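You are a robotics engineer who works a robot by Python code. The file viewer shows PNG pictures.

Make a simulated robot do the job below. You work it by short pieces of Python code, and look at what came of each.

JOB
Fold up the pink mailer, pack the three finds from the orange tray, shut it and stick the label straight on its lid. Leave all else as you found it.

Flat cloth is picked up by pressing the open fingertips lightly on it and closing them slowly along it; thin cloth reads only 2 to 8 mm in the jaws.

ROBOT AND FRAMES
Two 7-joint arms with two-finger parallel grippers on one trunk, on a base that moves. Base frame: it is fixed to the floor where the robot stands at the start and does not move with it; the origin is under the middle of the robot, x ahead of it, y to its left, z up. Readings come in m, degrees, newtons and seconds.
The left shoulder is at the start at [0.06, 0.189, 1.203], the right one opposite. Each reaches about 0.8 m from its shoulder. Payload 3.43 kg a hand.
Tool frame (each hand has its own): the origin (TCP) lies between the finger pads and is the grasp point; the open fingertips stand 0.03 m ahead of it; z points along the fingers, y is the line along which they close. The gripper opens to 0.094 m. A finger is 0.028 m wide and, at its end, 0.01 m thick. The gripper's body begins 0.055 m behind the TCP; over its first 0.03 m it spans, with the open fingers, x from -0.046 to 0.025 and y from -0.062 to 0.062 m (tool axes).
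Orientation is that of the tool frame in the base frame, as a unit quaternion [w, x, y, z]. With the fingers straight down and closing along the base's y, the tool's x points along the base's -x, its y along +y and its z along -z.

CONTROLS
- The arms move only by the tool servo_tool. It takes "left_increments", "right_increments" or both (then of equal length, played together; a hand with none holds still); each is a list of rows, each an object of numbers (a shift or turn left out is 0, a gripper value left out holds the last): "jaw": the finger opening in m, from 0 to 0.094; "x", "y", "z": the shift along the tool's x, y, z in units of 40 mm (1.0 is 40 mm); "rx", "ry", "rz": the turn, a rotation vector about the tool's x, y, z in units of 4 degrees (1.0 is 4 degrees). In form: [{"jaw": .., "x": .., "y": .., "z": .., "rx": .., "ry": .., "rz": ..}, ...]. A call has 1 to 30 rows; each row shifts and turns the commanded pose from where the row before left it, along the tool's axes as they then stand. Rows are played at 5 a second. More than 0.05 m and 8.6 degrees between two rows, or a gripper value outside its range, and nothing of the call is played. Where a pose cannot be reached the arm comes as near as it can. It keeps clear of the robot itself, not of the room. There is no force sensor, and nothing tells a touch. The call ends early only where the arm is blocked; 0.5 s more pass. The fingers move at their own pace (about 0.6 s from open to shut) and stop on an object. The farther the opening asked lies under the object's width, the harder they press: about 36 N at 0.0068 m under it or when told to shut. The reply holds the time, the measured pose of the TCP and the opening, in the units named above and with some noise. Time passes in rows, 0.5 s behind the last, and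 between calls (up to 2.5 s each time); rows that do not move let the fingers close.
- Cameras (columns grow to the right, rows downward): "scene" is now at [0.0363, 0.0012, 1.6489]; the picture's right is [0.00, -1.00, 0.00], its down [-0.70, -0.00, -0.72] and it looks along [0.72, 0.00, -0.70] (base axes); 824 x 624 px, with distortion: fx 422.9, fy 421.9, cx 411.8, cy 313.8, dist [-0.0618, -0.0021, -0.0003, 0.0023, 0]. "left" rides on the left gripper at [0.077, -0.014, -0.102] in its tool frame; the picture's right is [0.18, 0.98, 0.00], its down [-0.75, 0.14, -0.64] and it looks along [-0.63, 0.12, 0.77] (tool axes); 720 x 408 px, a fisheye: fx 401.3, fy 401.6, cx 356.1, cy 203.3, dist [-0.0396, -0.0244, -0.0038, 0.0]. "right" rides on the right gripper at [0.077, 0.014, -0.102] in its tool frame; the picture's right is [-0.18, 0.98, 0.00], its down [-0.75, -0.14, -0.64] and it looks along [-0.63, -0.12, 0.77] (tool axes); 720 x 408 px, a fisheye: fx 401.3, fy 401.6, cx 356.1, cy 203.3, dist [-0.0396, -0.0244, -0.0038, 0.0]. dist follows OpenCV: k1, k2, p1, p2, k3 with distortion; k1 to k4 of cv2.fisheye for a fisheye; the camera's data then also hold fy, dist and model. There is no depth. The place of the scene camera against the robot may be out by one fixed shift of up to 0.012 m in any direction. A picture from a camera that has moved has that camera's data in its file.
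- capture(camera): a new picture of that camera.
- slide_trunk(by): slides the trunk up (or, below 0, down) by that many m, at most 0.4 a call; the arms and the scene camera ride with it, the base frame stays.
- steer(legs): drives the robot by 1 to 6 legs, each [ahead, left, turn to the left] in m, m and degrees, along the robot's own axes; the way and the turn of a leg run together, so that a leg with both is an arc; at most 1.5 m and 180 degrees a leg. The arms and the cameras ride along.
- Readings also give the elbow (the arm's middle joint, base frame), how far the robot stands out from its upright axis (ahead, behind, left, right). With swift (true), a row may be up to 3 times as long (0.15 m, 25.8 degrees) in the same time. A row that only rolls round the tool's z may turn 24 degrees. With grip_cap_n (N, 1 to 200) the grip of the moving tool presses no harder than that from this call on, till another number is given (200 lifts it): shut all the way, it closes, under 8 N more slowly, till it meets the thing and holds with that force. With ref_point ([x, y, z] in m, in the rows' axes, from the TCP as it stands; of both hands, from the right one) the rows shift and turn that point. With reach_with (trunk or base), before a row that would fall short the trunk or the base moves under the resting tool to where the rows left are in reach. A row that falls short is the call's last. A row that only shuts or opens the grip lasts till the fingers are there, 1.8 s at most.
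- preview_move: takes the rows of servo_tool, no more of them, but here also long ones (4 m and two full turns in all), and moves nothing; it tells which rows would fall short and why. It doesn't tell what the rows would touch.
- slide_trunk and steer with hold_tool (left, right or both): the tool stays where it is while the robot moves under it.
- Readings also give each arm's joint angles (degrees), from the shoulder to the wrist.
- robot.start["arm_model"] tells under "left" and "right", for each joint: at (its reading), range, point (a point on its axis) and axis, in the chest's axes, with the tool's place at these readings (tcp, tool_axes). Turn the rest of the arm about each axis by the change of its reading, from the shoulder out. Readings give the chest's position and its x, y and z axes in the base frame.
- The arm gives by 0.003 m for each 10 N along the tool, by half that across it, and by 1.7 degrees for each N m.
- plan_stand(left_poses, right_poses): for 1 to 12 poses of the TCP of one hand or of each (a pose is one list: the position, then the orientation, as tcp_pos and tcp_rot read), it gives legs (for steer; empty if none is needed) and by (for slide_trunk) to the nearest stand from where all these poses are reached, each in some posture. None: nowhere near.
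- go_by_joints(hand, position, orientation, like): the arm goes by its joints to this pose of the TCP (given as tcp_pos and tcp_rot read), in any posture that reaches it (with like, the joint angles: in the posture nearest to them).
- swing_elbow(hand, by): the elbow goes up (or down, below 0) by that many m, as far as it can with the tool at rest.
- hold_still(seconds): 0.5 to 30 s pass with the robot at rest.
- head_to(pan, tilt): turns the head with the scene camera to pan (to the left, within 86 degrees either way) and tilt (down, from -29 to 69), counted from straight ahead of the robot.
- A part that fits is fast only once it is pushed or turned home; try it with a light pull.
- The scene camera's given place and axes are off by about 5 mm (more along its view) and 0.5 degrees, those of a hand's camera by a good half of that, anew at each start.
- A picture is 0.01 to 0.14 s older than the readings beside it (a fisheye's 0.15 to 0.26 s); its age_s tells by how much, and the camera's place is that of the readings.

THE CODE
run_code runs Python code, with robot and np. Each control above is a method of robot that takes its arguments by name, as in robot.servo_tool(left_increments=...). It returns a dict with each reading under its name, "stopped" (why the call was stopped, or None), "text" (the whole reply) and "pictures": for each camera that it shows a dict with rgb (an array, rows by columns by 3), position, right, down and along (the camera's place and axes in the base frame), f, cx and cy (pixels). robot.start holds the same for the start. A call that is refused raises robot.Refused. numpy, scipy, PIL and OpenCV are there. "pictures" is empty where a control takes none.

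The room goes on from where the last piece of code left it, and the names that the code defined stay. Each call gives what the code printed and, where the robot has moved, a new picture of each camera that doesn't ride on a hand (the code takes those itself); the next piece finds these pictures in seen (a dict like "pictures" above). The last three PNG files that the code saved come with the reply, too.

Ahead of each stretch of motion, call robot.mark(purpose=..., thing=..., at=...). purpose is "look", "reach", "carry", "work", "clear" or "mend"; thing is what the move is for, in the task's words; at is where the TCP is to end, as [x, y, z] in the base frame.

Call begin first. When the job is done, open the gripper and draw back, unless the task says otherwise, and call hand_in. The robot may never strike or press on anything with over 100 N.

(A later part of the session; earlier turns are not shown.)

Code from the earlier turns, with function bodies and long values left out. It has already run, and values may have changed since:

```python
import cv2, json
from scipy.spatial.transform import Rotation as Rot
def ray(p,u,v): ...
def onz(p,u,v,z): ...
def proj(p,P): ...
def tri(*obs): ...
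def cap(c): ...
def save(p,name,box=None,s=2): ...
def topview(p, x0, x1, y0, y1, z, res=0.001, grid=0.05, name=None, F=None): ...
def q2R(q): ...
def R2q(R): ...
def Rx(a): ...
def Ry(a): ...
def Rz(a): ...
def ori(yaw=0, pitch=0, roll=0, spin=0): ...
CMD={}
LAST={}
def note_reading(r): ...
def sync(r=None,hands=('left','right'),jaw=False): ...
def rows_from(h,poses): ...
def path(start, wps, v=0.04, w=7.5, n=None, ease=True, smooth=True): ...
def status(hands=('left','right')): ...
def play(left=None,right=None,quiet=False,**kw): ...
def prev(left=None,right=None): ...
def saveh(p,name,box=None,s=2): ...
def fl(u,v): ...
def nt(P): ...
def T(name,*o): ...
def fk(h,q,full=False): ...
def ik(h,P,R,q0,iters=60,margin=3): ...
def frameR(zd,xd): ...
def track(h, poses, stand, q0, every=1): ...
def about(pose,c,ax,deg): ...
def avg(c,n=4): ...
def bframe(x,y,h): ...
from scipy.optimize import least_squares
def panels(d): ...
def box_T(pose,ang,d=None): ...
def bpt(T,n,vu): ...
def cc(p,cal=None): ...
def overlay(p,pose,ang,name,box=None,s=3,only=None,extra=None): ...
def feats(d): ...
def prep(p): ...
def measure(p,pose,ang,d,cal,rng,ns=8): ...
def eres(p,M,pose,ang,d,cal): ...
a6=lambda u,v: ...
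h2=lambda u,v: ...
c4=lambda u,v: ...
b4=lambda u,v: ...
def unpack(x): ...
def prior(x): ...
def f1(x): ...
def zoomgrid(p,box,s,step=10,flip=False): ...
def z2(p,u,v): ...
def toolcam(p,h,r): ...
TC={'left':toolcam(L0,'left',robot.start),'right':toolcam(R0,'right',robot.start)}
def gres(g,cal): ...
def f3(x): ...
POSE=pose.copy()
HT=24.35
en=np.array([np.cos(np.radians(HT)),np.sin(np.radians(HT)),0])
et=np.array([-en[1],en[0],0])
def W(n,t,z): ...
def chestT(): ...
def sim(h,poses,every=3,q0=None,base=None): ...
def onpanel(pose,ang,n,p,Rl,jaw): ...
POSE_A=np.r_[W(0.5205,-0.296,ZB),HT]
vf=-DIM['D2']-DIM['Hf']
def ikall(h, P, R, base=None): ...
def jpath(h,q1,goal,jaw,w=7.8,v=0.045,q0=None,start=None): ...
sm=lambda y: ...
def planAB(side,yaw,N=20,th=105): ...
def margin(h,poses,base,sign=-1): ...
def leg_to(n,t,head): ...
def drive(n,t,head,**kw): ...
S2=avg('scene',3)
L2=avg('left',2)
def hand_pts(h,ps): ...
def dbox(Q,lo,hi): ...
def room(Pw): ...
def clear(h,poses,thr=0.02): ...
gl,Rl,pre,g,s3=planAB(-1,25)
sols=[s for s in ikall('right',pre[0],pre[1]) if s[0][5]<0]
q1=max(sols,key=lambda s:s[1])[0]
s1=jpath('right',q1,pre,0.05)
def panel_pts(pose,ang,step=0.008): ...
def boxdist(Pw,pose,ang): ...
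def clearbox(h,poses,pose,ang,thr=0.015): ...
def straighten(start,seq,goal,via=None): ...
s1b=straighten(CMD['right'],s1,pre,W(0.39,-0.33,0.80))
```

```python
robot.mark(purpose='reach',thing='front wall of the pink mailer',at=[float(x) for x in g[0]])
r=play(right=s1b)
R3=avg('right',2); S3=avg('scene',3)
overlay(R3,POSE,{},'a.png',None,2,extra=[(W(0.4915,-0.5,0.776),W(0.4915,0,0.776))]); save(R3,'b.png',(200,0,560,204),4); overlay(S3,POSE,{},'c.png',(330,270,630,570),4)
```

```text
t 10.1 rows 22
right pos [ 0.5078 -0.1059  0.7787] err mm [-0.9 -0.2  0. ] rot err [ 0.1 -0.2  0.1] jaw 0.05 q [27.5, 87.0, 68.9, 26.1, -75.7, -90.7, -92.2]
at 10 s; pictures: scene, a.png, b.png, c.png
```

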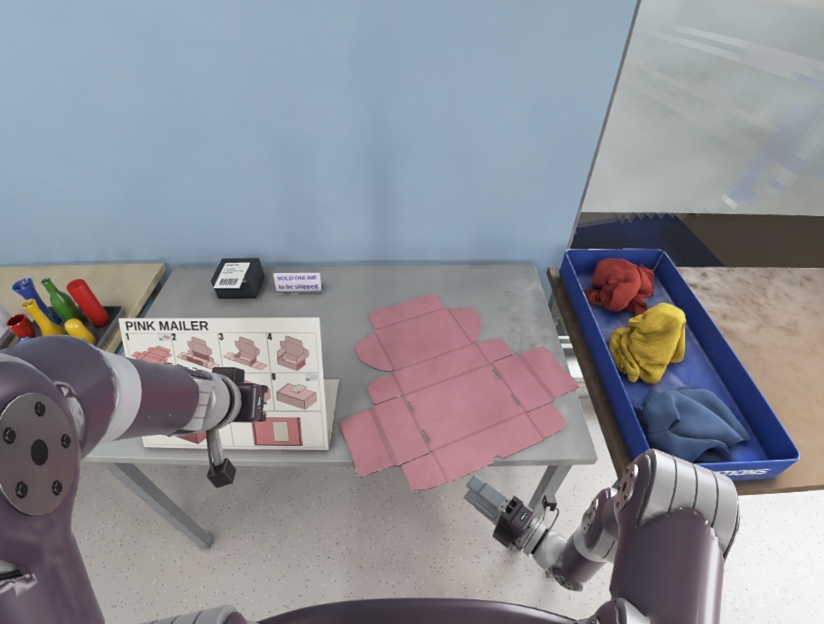

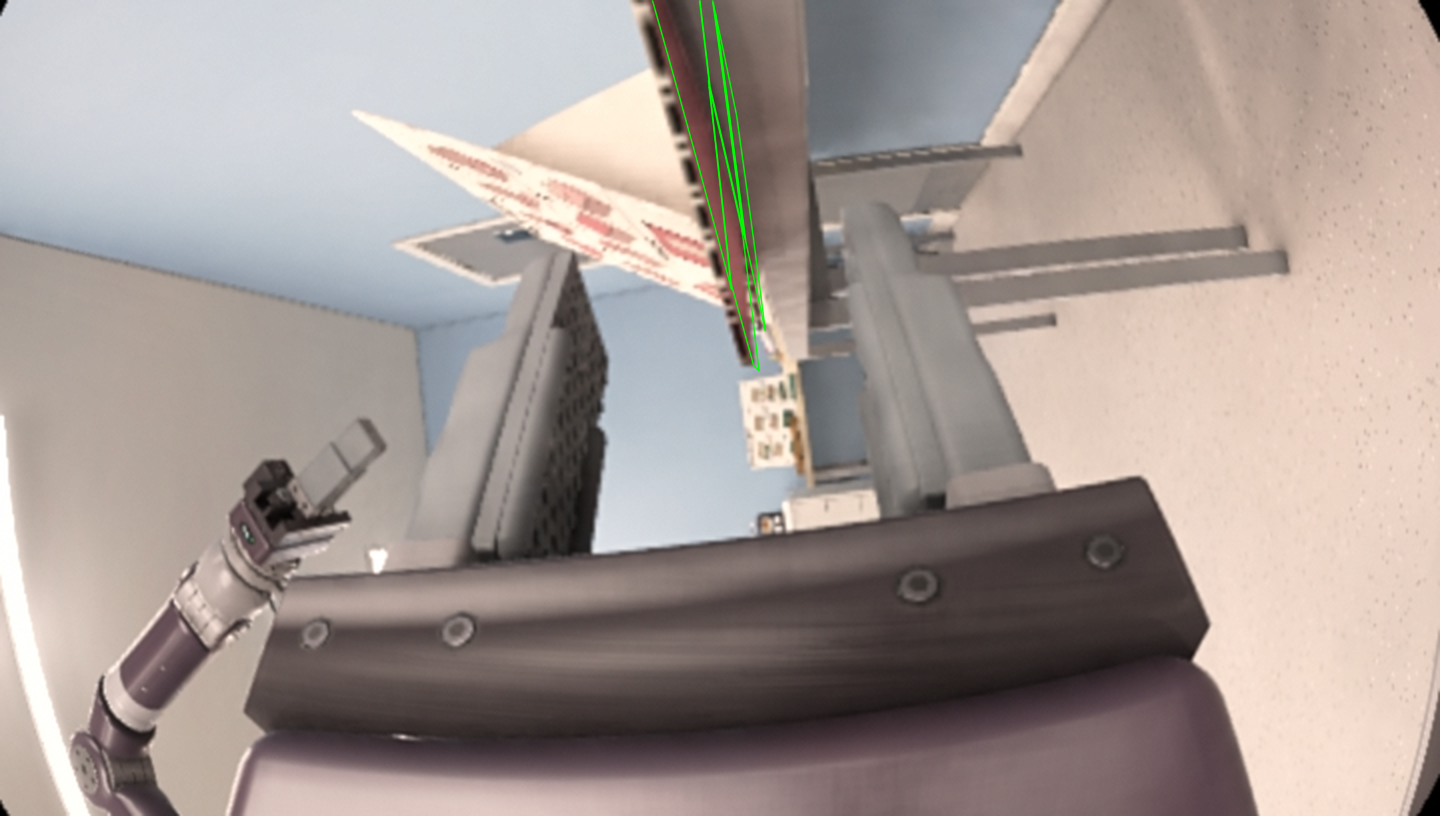

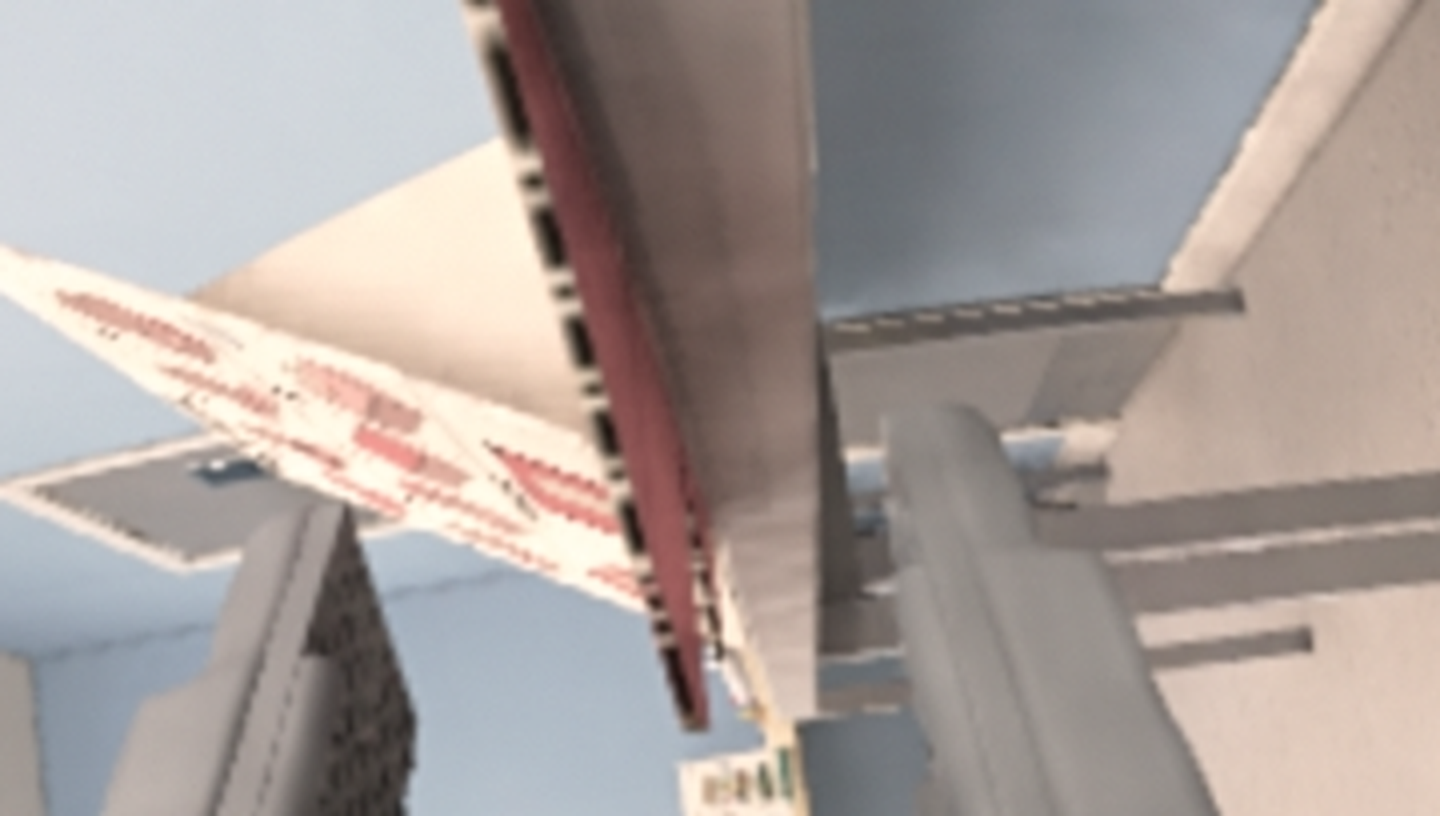

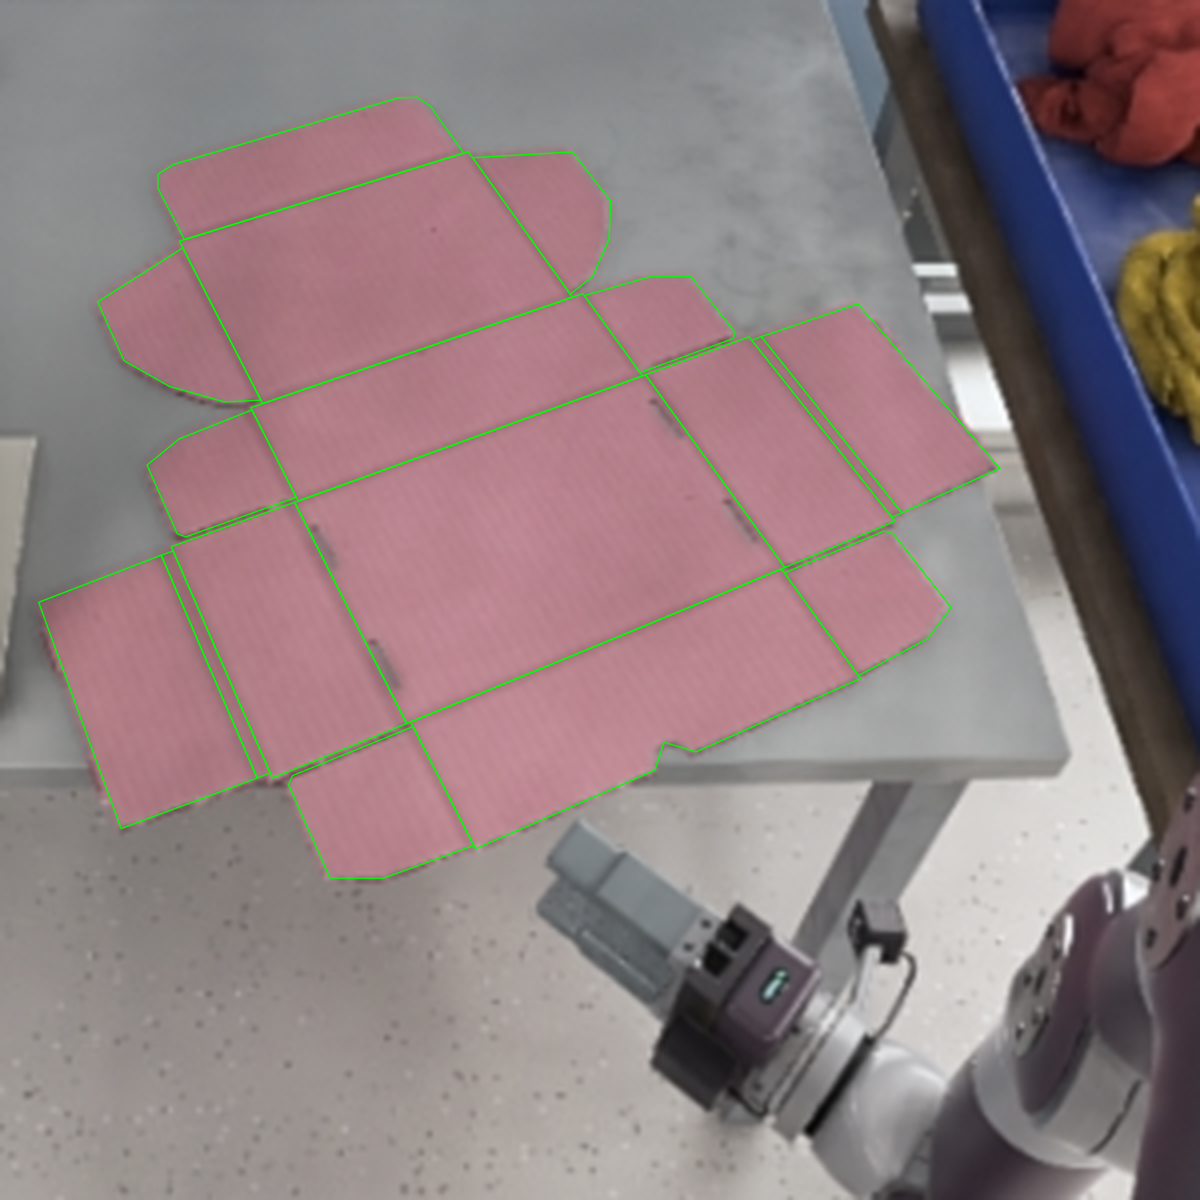

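```python
def onplane(p,u,v,P0,nrm):
    o,d=ray(p,u,v); return o+d*((np.array(P0)-o)@nrm)/(d@nrm)
P_,T_=box_T(POSE,{}); e0=bpt(T_,'front',(vf,0))[0]; nv=T_['front'][0][:,0]
for u,v in [(478,50),(516,50),(558,320),(586,320),(612,500),(636,500)]:
    print(onplane(cc(R3),200+(u+.5)/4-.5,(v+.5)/4-.5,e0,nv))
for u,v in [(560,50),(680,430),(808,100),(812,400)]:
    print('table face',nt(onplane(cc(R3),200+(u+.5)/4-.5,(v+.5)/4-.5,W(0.4915,0,0),en)))
```

```text
[ 0.5693 -0.0945  0.7814]
[ 0.5687 -0.094   0.7783]
[ 0.5431 -0.0708  0.7815]
[ 0.5426 -0.0703  0.7789]
[ 0.5199 -0.0497  0.7815]
[ 0.5194 -0.0492  0.7788]
table face [ 0.4915 -0.2974  0.7767]
table face [ 0.4915 -0.1451  0.778 ]
table face [ 0.4915 -0.2771  0.7523]
table face [ 0.4915 -0.1525  0.7528]
at 10 s; pictures: none, as the robot has not moved
```

```python
ZB=0.780; ZT=0.7785; POSE[2]=ZB; POSE_A[2]=ZB
gl,Rl,pre,g,s3=planAB(-1,25)
robot.mark(purpose='reach',thing='front wall of the pink mailer',at=[float(x) for x in g[0]])
g=(g[0],g[1],0.02)
s2=path(CMD['right'],[g],v=0.022)+[(g[0],g[1],0.0)]
r=play(right=s2)
R4=avg('right',1); save(R4,'a.png'); overlay(avg('scene',2),POSE,{},'c.png',(330,270,630,570),4)
```

```text
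t 11.9 rows 5
right pos [ 0.5244 -0.0556  0.7811] err mm [-0.5 -2.4  0.6] rot err [ 0.2  0.1 -0.1] jaw 0.0063 q [15.0, 87.2, 66.4, 25.7, -63.1, -89.9, -89.3]
at 12 s; pictures: scene, a.png, c.png
```

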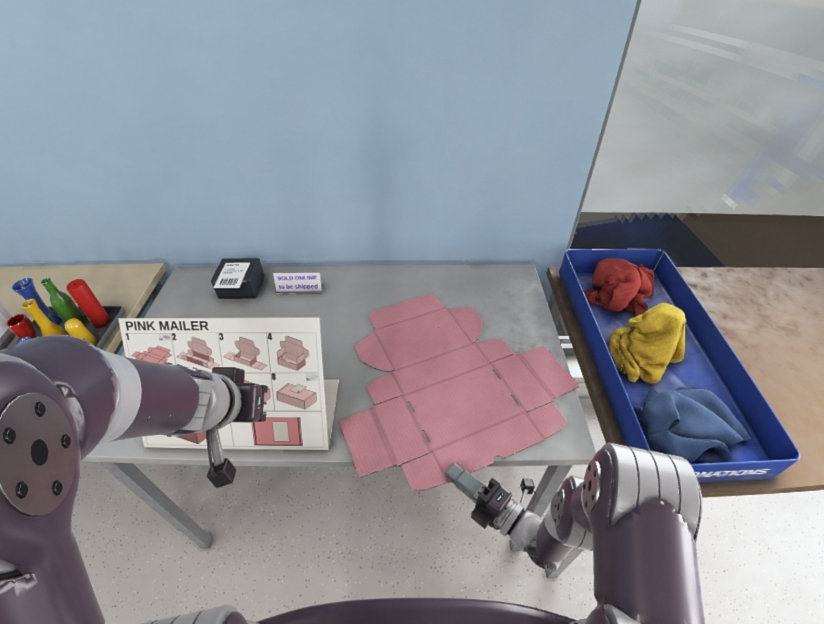

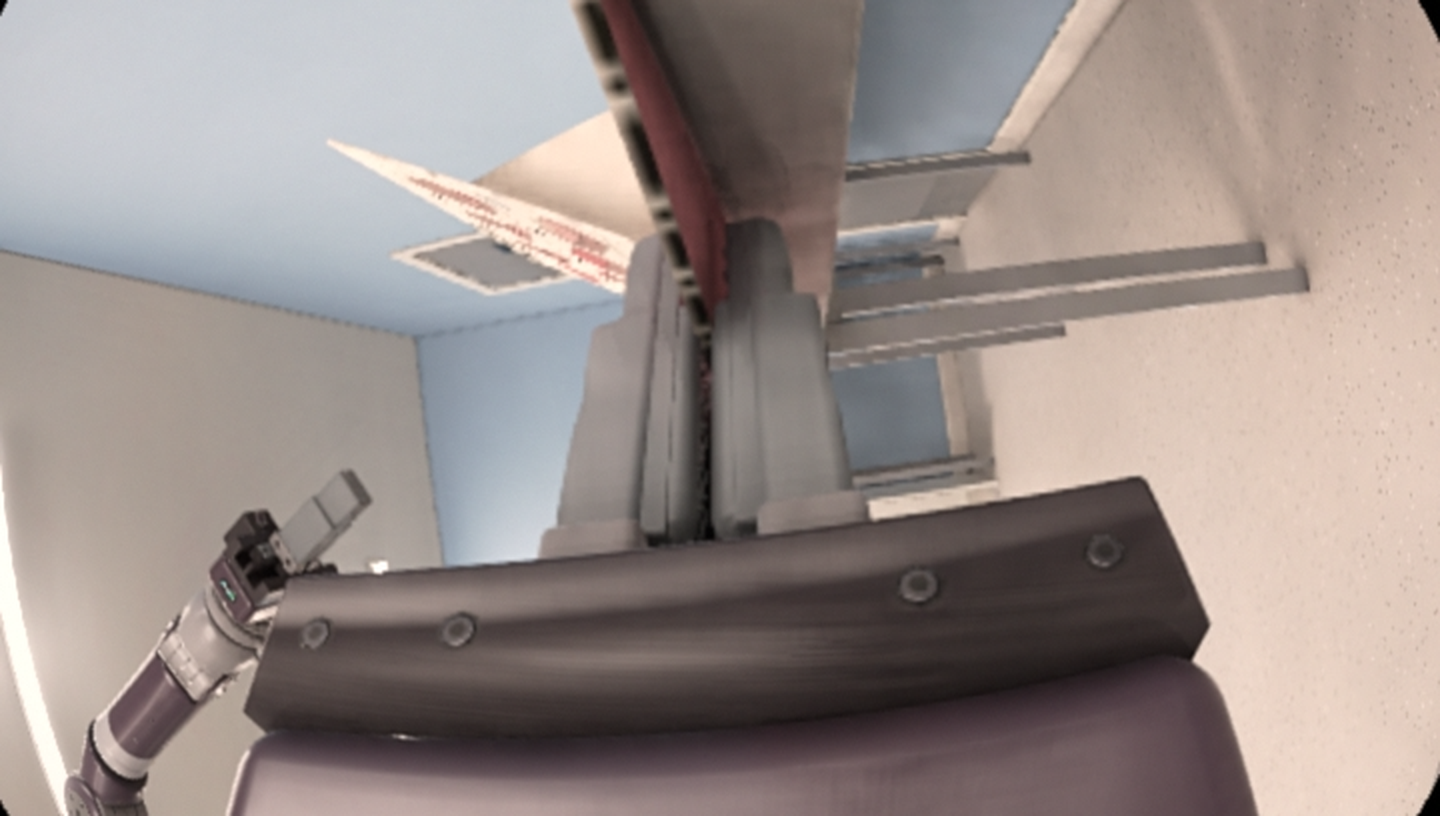

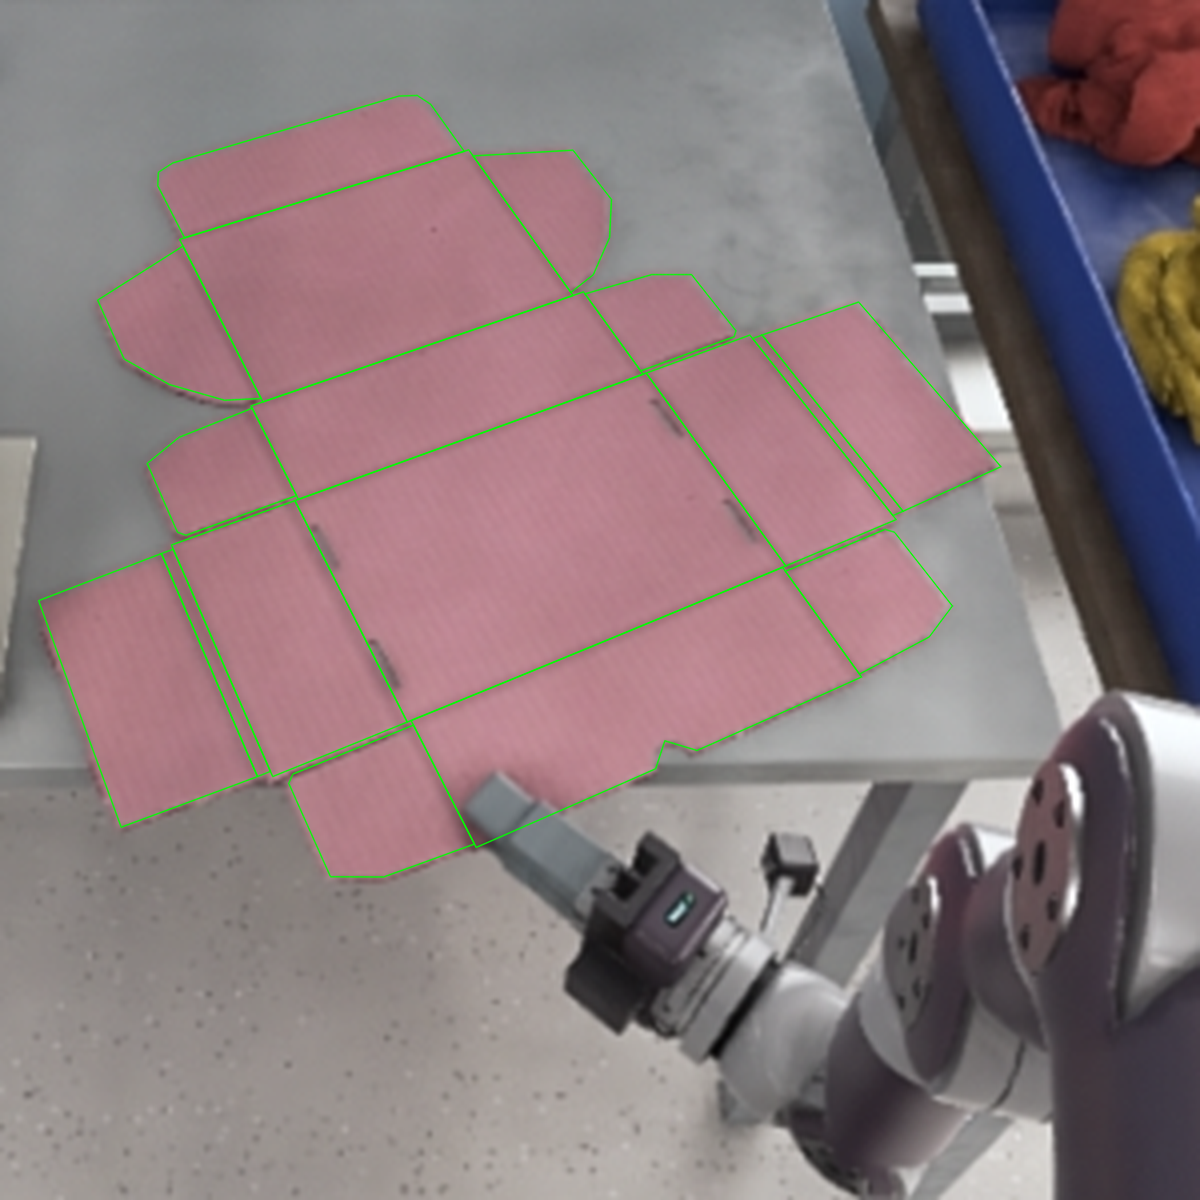

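```python
rr=robot.capture(camera='right'); print({k:v for k,v in rr.items() if k!='pictures'})
p=rr['pictures']['right']; p['cam']='right'; save(p,'a.png',(280,80,440,290),6)
def tcp_from_cam(p,h):
    A=np.c_[p['right'],p['down'],p['along']]; B=np.c_[TC[h]['right'],TC[h]['down'],TC[h]['along']]
    R=A@B.T; return p['position']-R@TC[h]['position'],R
print(tcp_from_cam(p,'right')[0],tcp_from_cam(R4,'right')[0],tcp_from_cam(R3,'right')[0],CMD['right'][0],pre[0])
```

```text
{'stopped': None, 'text': 'taken', 'taken': ''}
[ 0.5256 -0.0546  0.7812] [ 0.5256 -0.0546  0.7812] [ 0.5091 -0.106   0.7776] [ 0.5249 -0.0532  0.7805] [ 0.5087 -0.1057  0.7805]
at 12 s; pictures: a.png
```

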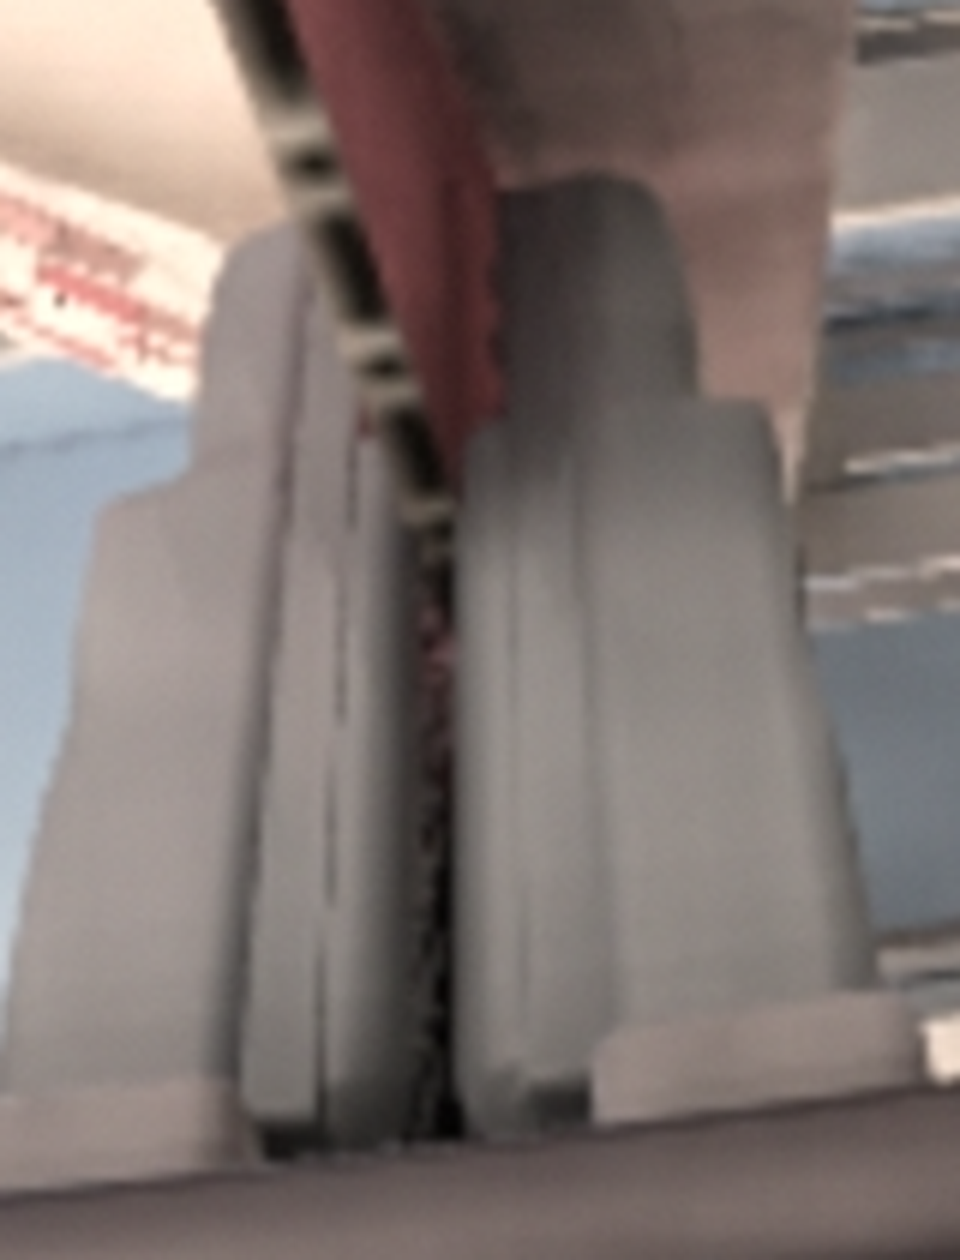

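```python
robot.mark(purpose='work',thing='front wall of the pink mailer',at=[float(x) for x in s3[-1][0]])
r=play(right=s3)
S4=avg('scene',3); L4=avg('left',1); R4=avg('right',1)
overlay(S4,POSE_A,{'front':105},'a.png',(330,300,630,570),4); save(R4,'b.png'); saveh(L4,'c.png')
```

```text
Traceback (most recent call last):
  File "code25", line 3, in <module>
    r=play(right=s3)
  File "code5", line 63, in play
    r=robot.servo_tool(**args,**kw); note_reading(r)
Refused: row 10 steps farther than a row can; nothing moved
at 12 s; pictures: scene
```

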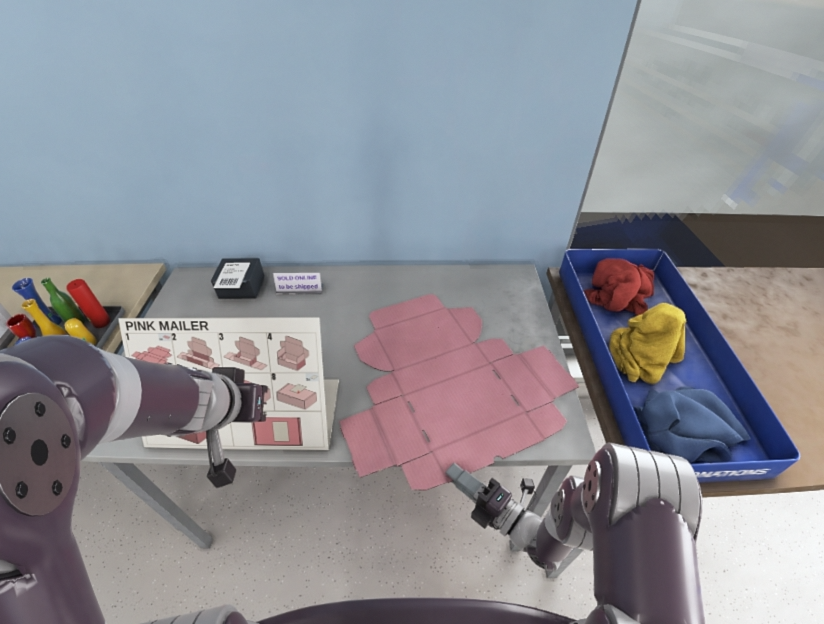

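```python
gl,Rl,pre,g,s3=planAB(-1,25,N=25)
robot.mark(purpose='work',thing='front wall of the pink mailer',at=[float(x) for x in s3[-1][0]])
r=play(right=s3)
S4=avg('scene',3); L4=avg('left',1); R4=avg('right',1)
overlay(S4,POSE_A,{'front':105},'a.png',(330,300,630,570),4); save(R4,'b.png'); saveh(L4,'c.png')
```

```text
t 17.2 rows 25
right pos [0.5025 0.0089 0.8605] err mm [ 0.1 -0.4  3.5] rot err [-0.3 -0.5  0.3] jaw 0.0063 q [-9.9, 67.5, 3.3, 91.2, -132.8, -37.8, 60.5]
at 17 s; pictures: scene, a.png, b.png, c.png
```

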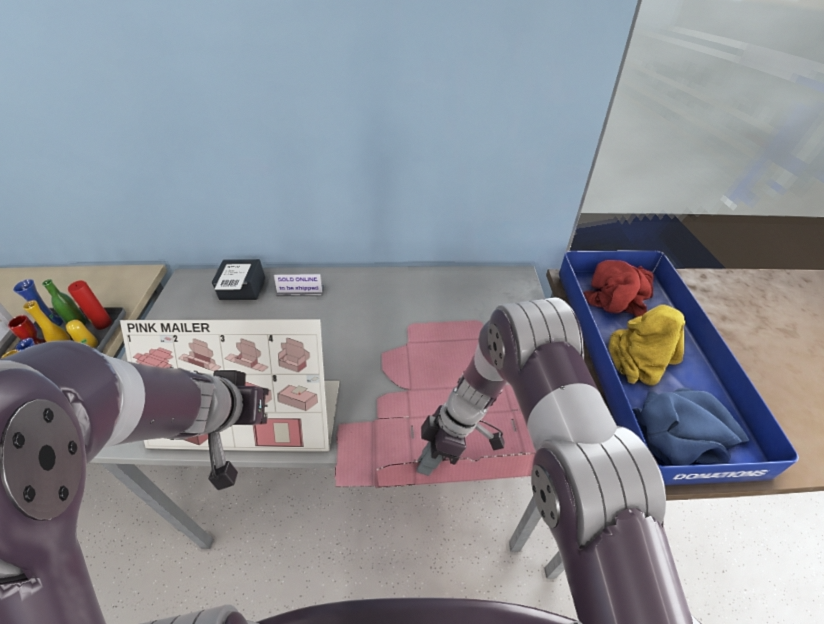

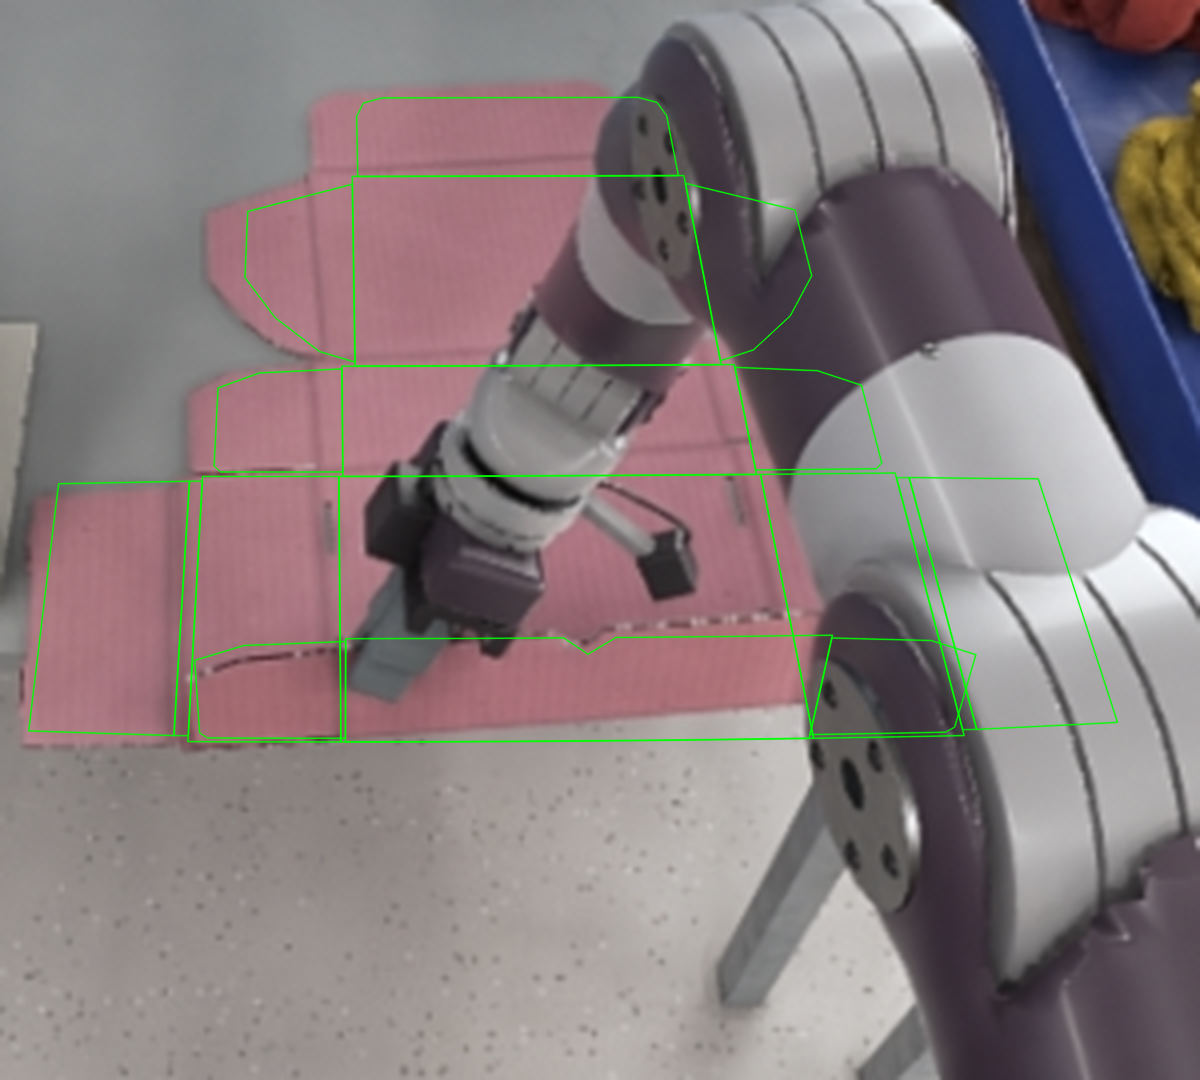

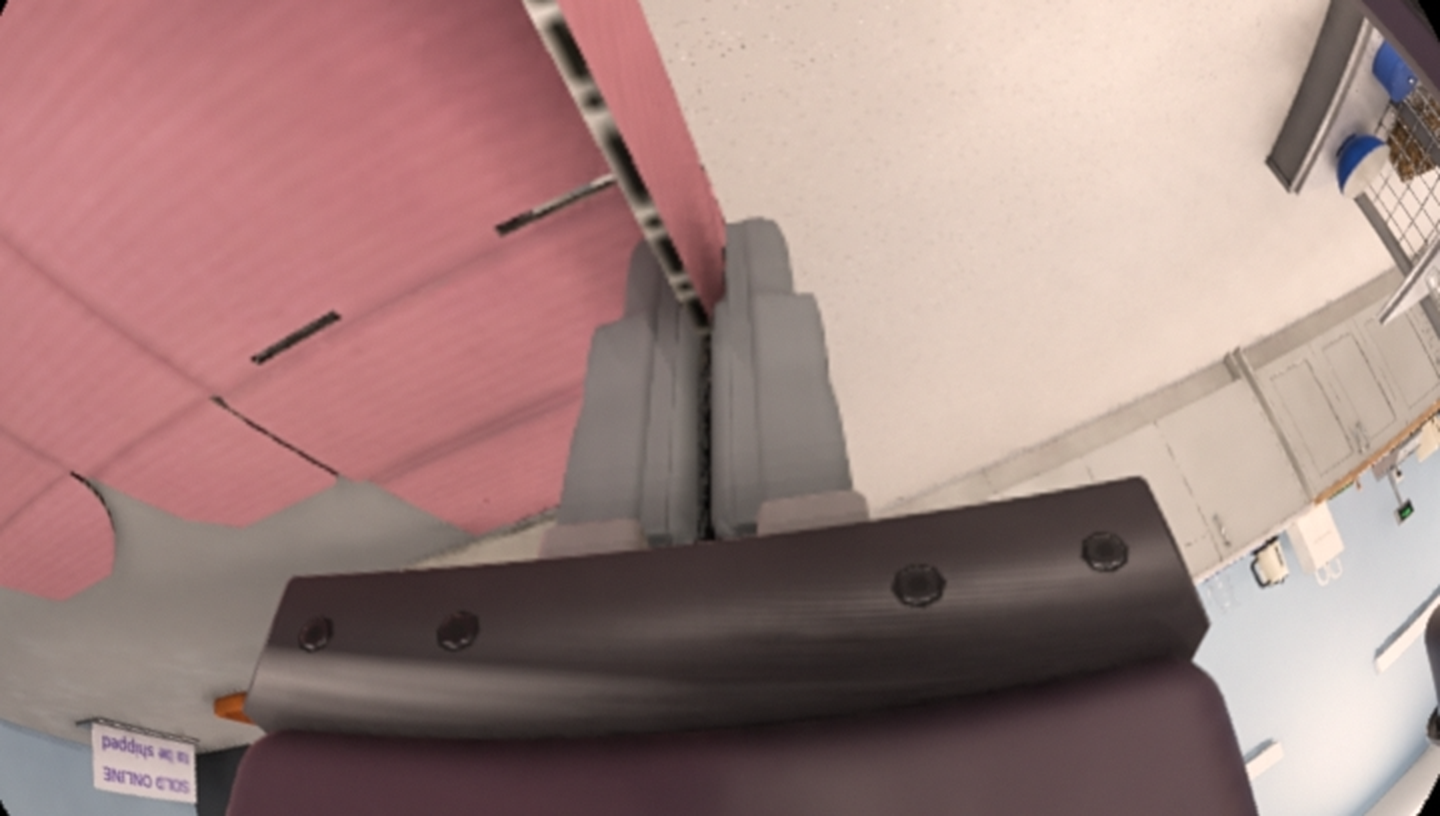

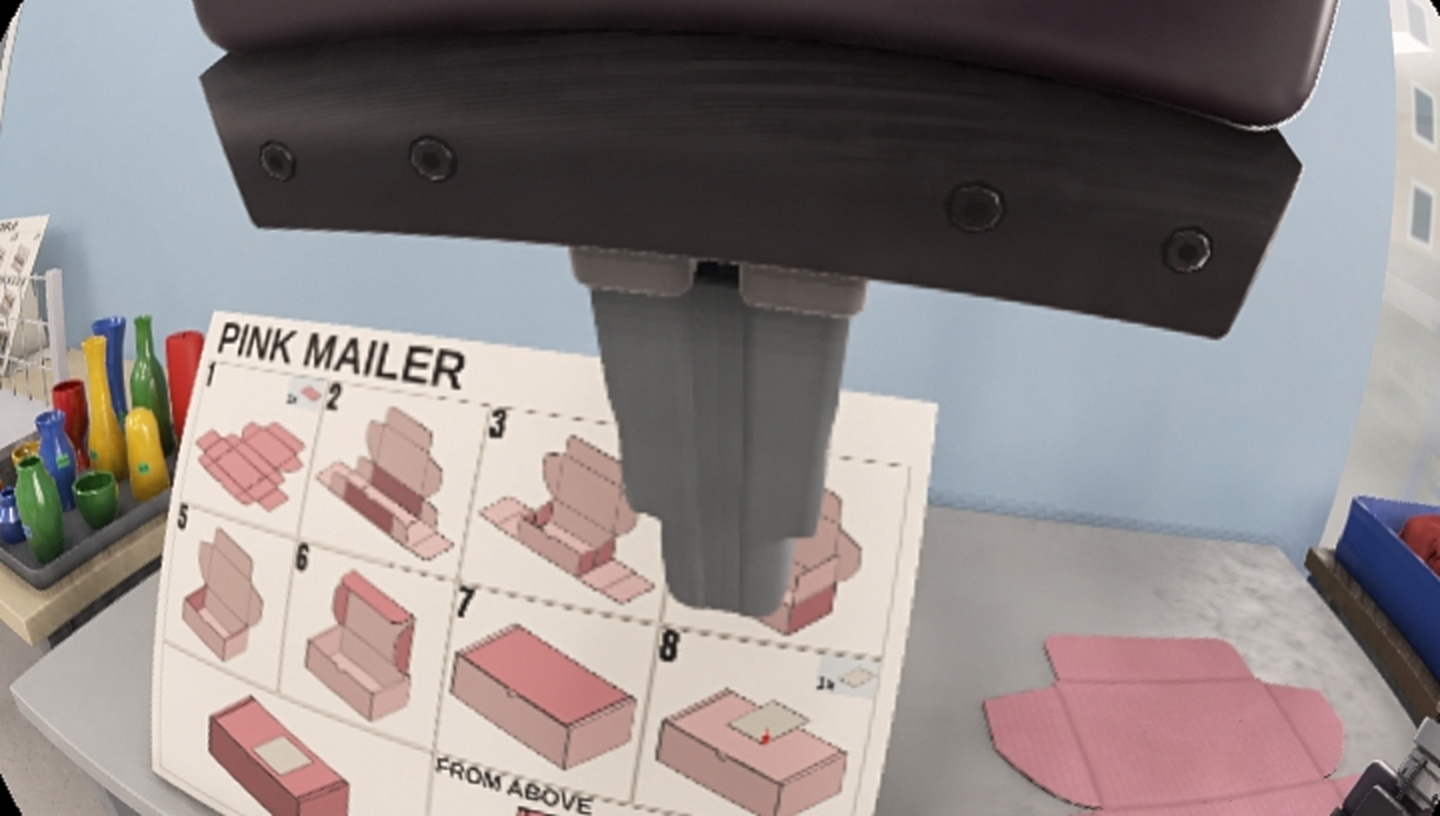

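```python
def crop_pt(box,s): return lambda u,v:(box[0]+(u+.5)/s-.5,box[1]+(v+.5)/s-.5)
def fitbox(obs,pose0,ang0,free=(),tilt=True,zs=0.003,asig=30,tsig=3,psig=0.03):
    # obs: (pic,panel,vertex index or flat point or ('l',i,j),uv)
    pose0=np.r_[pose0,0,0][:6]; free=list(free)
    def un(x):
        a=dict(ang0); a.update(zip(free,x[6:])); return x[:6],a
    def f(x,show=False):
        ps,a=un(x); P,T=box_T(ps,a); res=[]
        for p,n,i,uv in obs:
            q=cc(p)
            if isinstance(i,tuple) and i[0]=='l':
                A,B=bpt(T,n,[P[n][3][i[1]],P[n][3][i[2]]]); o,d=ray(q,*uv); nr=np.cross(A-o,B-o); nr/=np.linalg.norm(nr); res.append([d@nr*q['f'],0])
            else: res.append(proj(q,bpt(T,n,P[n][3][i] if isinstance(i,int) else i))[0]-uv)
        if show: print(np.round(np.array(res),1).tolist())
        ts=tsig if tilt else 0.01
        return np.r_[np.ravel(res)/0.7,(x[:2]-pose0[:2])/psig,(x[2]-ZB)/zs,(x[3]-pose0[3])/10,x[4:6]/ts,[(x[6+k]-ang0.get(n,0))/asig for k,n in enumerate(free)]]
    s=least_squares(f,np.r_[pose0,[ang0.get(n,0) for n in free]],x_scale='jac',loss='soft_l1',f_scale=2); f(s.x,True)
    ps,a=un(s.x); sd=np.sqrt(np.diag(np.linalg.inv(s.jac.T@s.jac)))
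    print('nt',nt(ps[:3]),'skew %.1f'%(ps[3]-HT),'tilt',np.round(ps[4:],1),{k:(round(float(a[k]),1),round(float(sd[6+i]),1)) for i,k in enumerate(free)})
    return ps,a
c=crop_pt((330,300),4)
obs=[(S4,'lid',1,c(308,174)),(S4,'lid',0,c(322,358)),(S4,'floor',1,c(314,470)),(S4,'floor',2,c(745,440)),(S4,'inL',2,c(36,497)),(S4,'inL',1,c(22,744)),(S4,'outL',1,c(188,748)),(S4,'feL',3,c(190,680)),(S4,'front',3,c(585,640)),(S4,'front',('l',0,6),c(800,703)),(S4,'front',('l',4,5),c(790,613)),
(L4,'lid',1,fl(1056,682)),(L4,'lid',2,fl(1253,680)),(L4,'dustL',4,fl(982,702)),(L4,'lid',0,fl(1103,806)),
(R4,'floor',1,h2(215,397)),(R4,'lid',0,h2(72,472)),(R4,'beL',3,h2(245,527)),(R4,'inL',2,h2(472,535)),(R4,'front',('l',1,2),h2(545,10)),(R4,'front',('l',1,2),h2(660,240))]
ps,an=fitbox(obs,POSE_A,{'front':105},['front','back','outL'],zs=0.01)
overlay(S4,ps,an,'a.png',(330,300,630,570),4); overlay(R4,ps,an,'b.png',None,2)
print(tcp_from_cam(R4,'right')[0]-CMD['right'][0])
```

```text
[[-0.2, -0.4], [0.4, 1.0], [0.4, 0.8], [-3.5, 1.1], [-0.3, 0.5], [0.3, 1.3], [-0.9, 0.1], [-0.4, -1.2], [-1.1, 0.6], [0.4, 0.0], [0.4, 0.0], [1.3, -0.6], [-3.7, 0.2], [1.0, -1.1], [0.1, -4.6], [-0.8, -0.7], [-3.2, 1.2], [-3.8, 2.3], [1.5, 0.1], [0.3, 0.0], [-0.4, 0.0]]
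nt [ 0.5315 -0.2881  0.7801] skew 4.2 tilt [-0.2 -0.1] {'front': (100.2, 0.8), 'back': (0.2, 0.8), 'outL': (-0.1, 0.4)}
[-0.001  -0.0007  0.0032]
at 17 s; pictures: a.png, b.png
```

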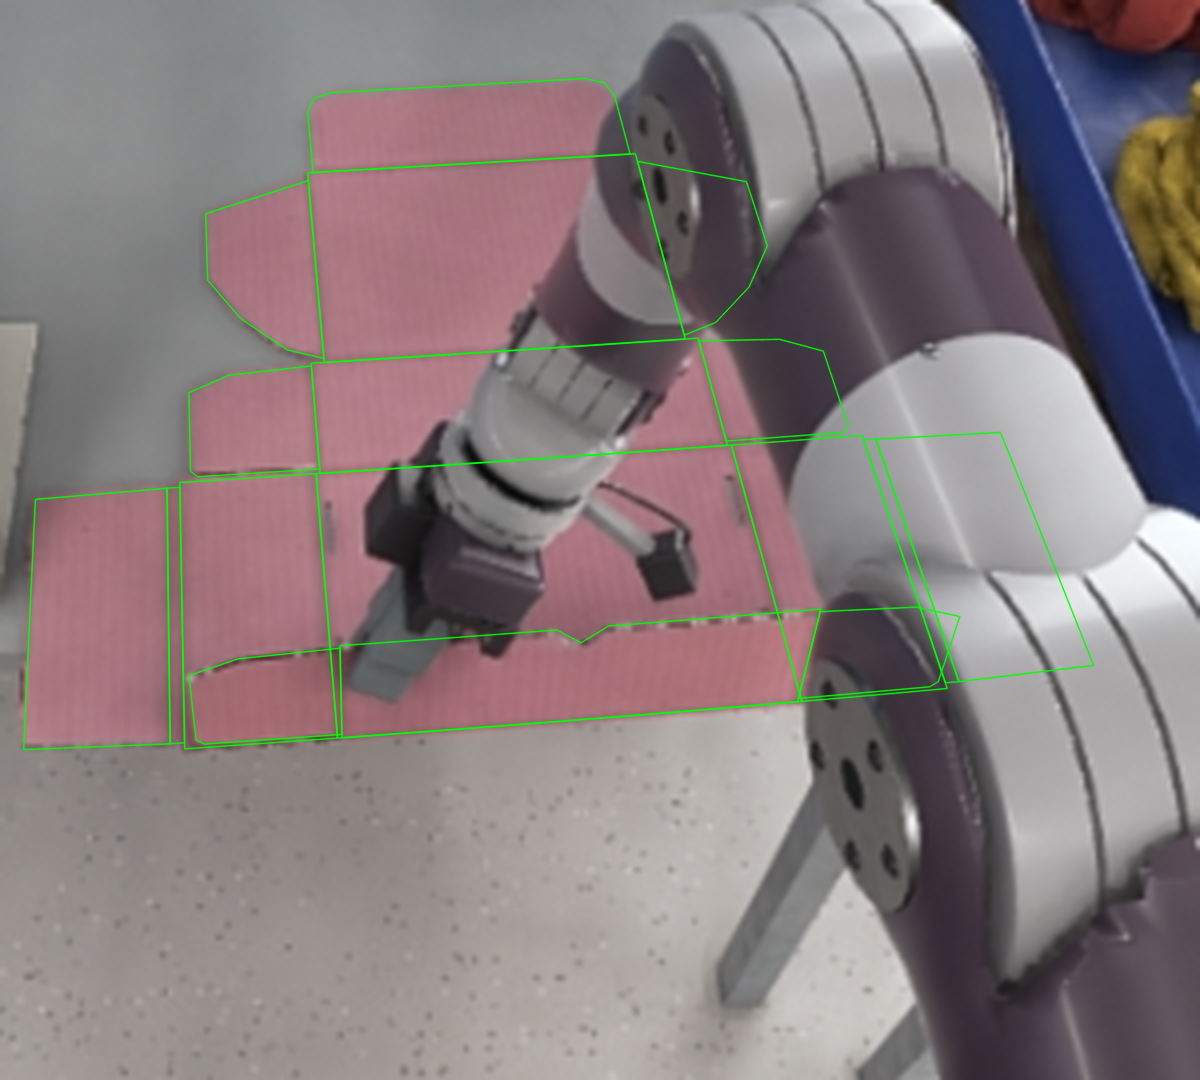

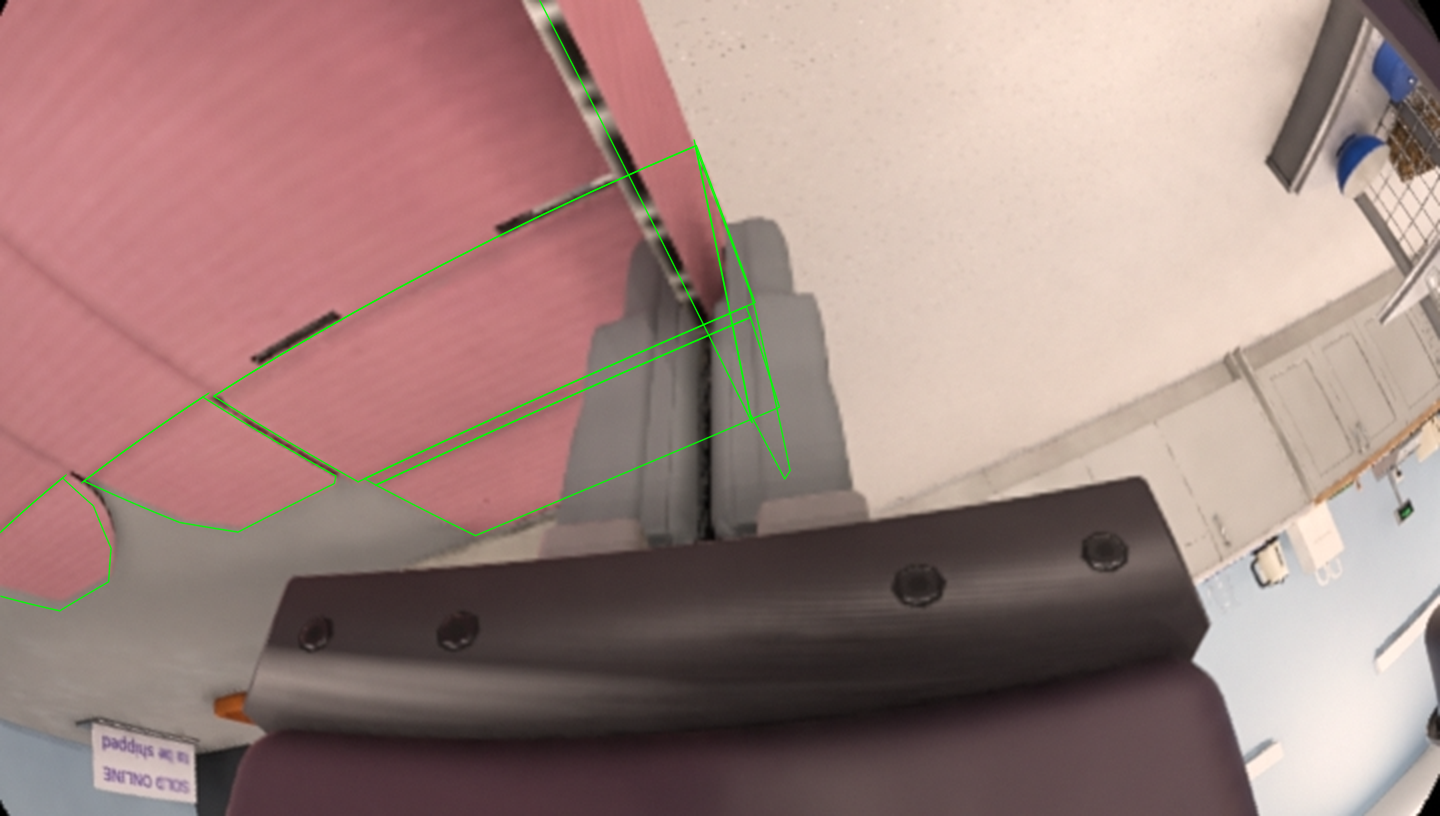

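```python
POSE=ps.copy(); ANG={'front':100.}
tgt=np.r_[W(0.523,-0.296,ZB+0.001),HT-1.5]
# hand pose: nominal grip, turned on by the 4.2 deg that the blank lags
P_,T_=box_T(POSE,{'front':100}); gcur=T_['front'][0].T@(CMD['right'][0]-T_['front'][1]); print(gcur,gl)
e=onpanel(tgt,{'front':86},'front',gcur,Rl,0); Rh=Rz(-4.2)@onpanel(tgt,{'front':88},'front',gl,Rl,0)[1]
goal=(e[0]+[0,0,0.001],Rh,0); print(nt(goal[0]),nt(CMD['right'][0]))
robot.mark(purpose='work',thing='front wall of the pink mailer',at=[float(x) for x in goal[0]])
s=path(CMD['right'],[goal],w=4.5); s+=[s[-1],(goal[0],goal[1],0.06)]
r=play(right=s)
S5=avg('scene',3); R5=avg('right',1)
overlay(S5,tgt,{'front':85},'a.png',(330,300,630,570),4); overlay(R5,tgt,{'front':85},'b.png',None,2)
```

```text
[-0.1584  0.0942  0.0029] [-0.1573  0.0973  0.0005]
[ 0.4433 -0.1997  0.8609] [ 0.4616 -0.1987  0.857 ]
t 19.0 rows 7
right pos [0.484  0.0003 0.8623] err mm [-2.2 -0.5  1.4] rot err [ 0.3 -0.   0.1] jaw 0.0599 q [-12.1, 49.8, 26.4, 98.5, -78.4, -23.8, 7.1]
at 19 s; pictures: scene, a.png, b.png
```

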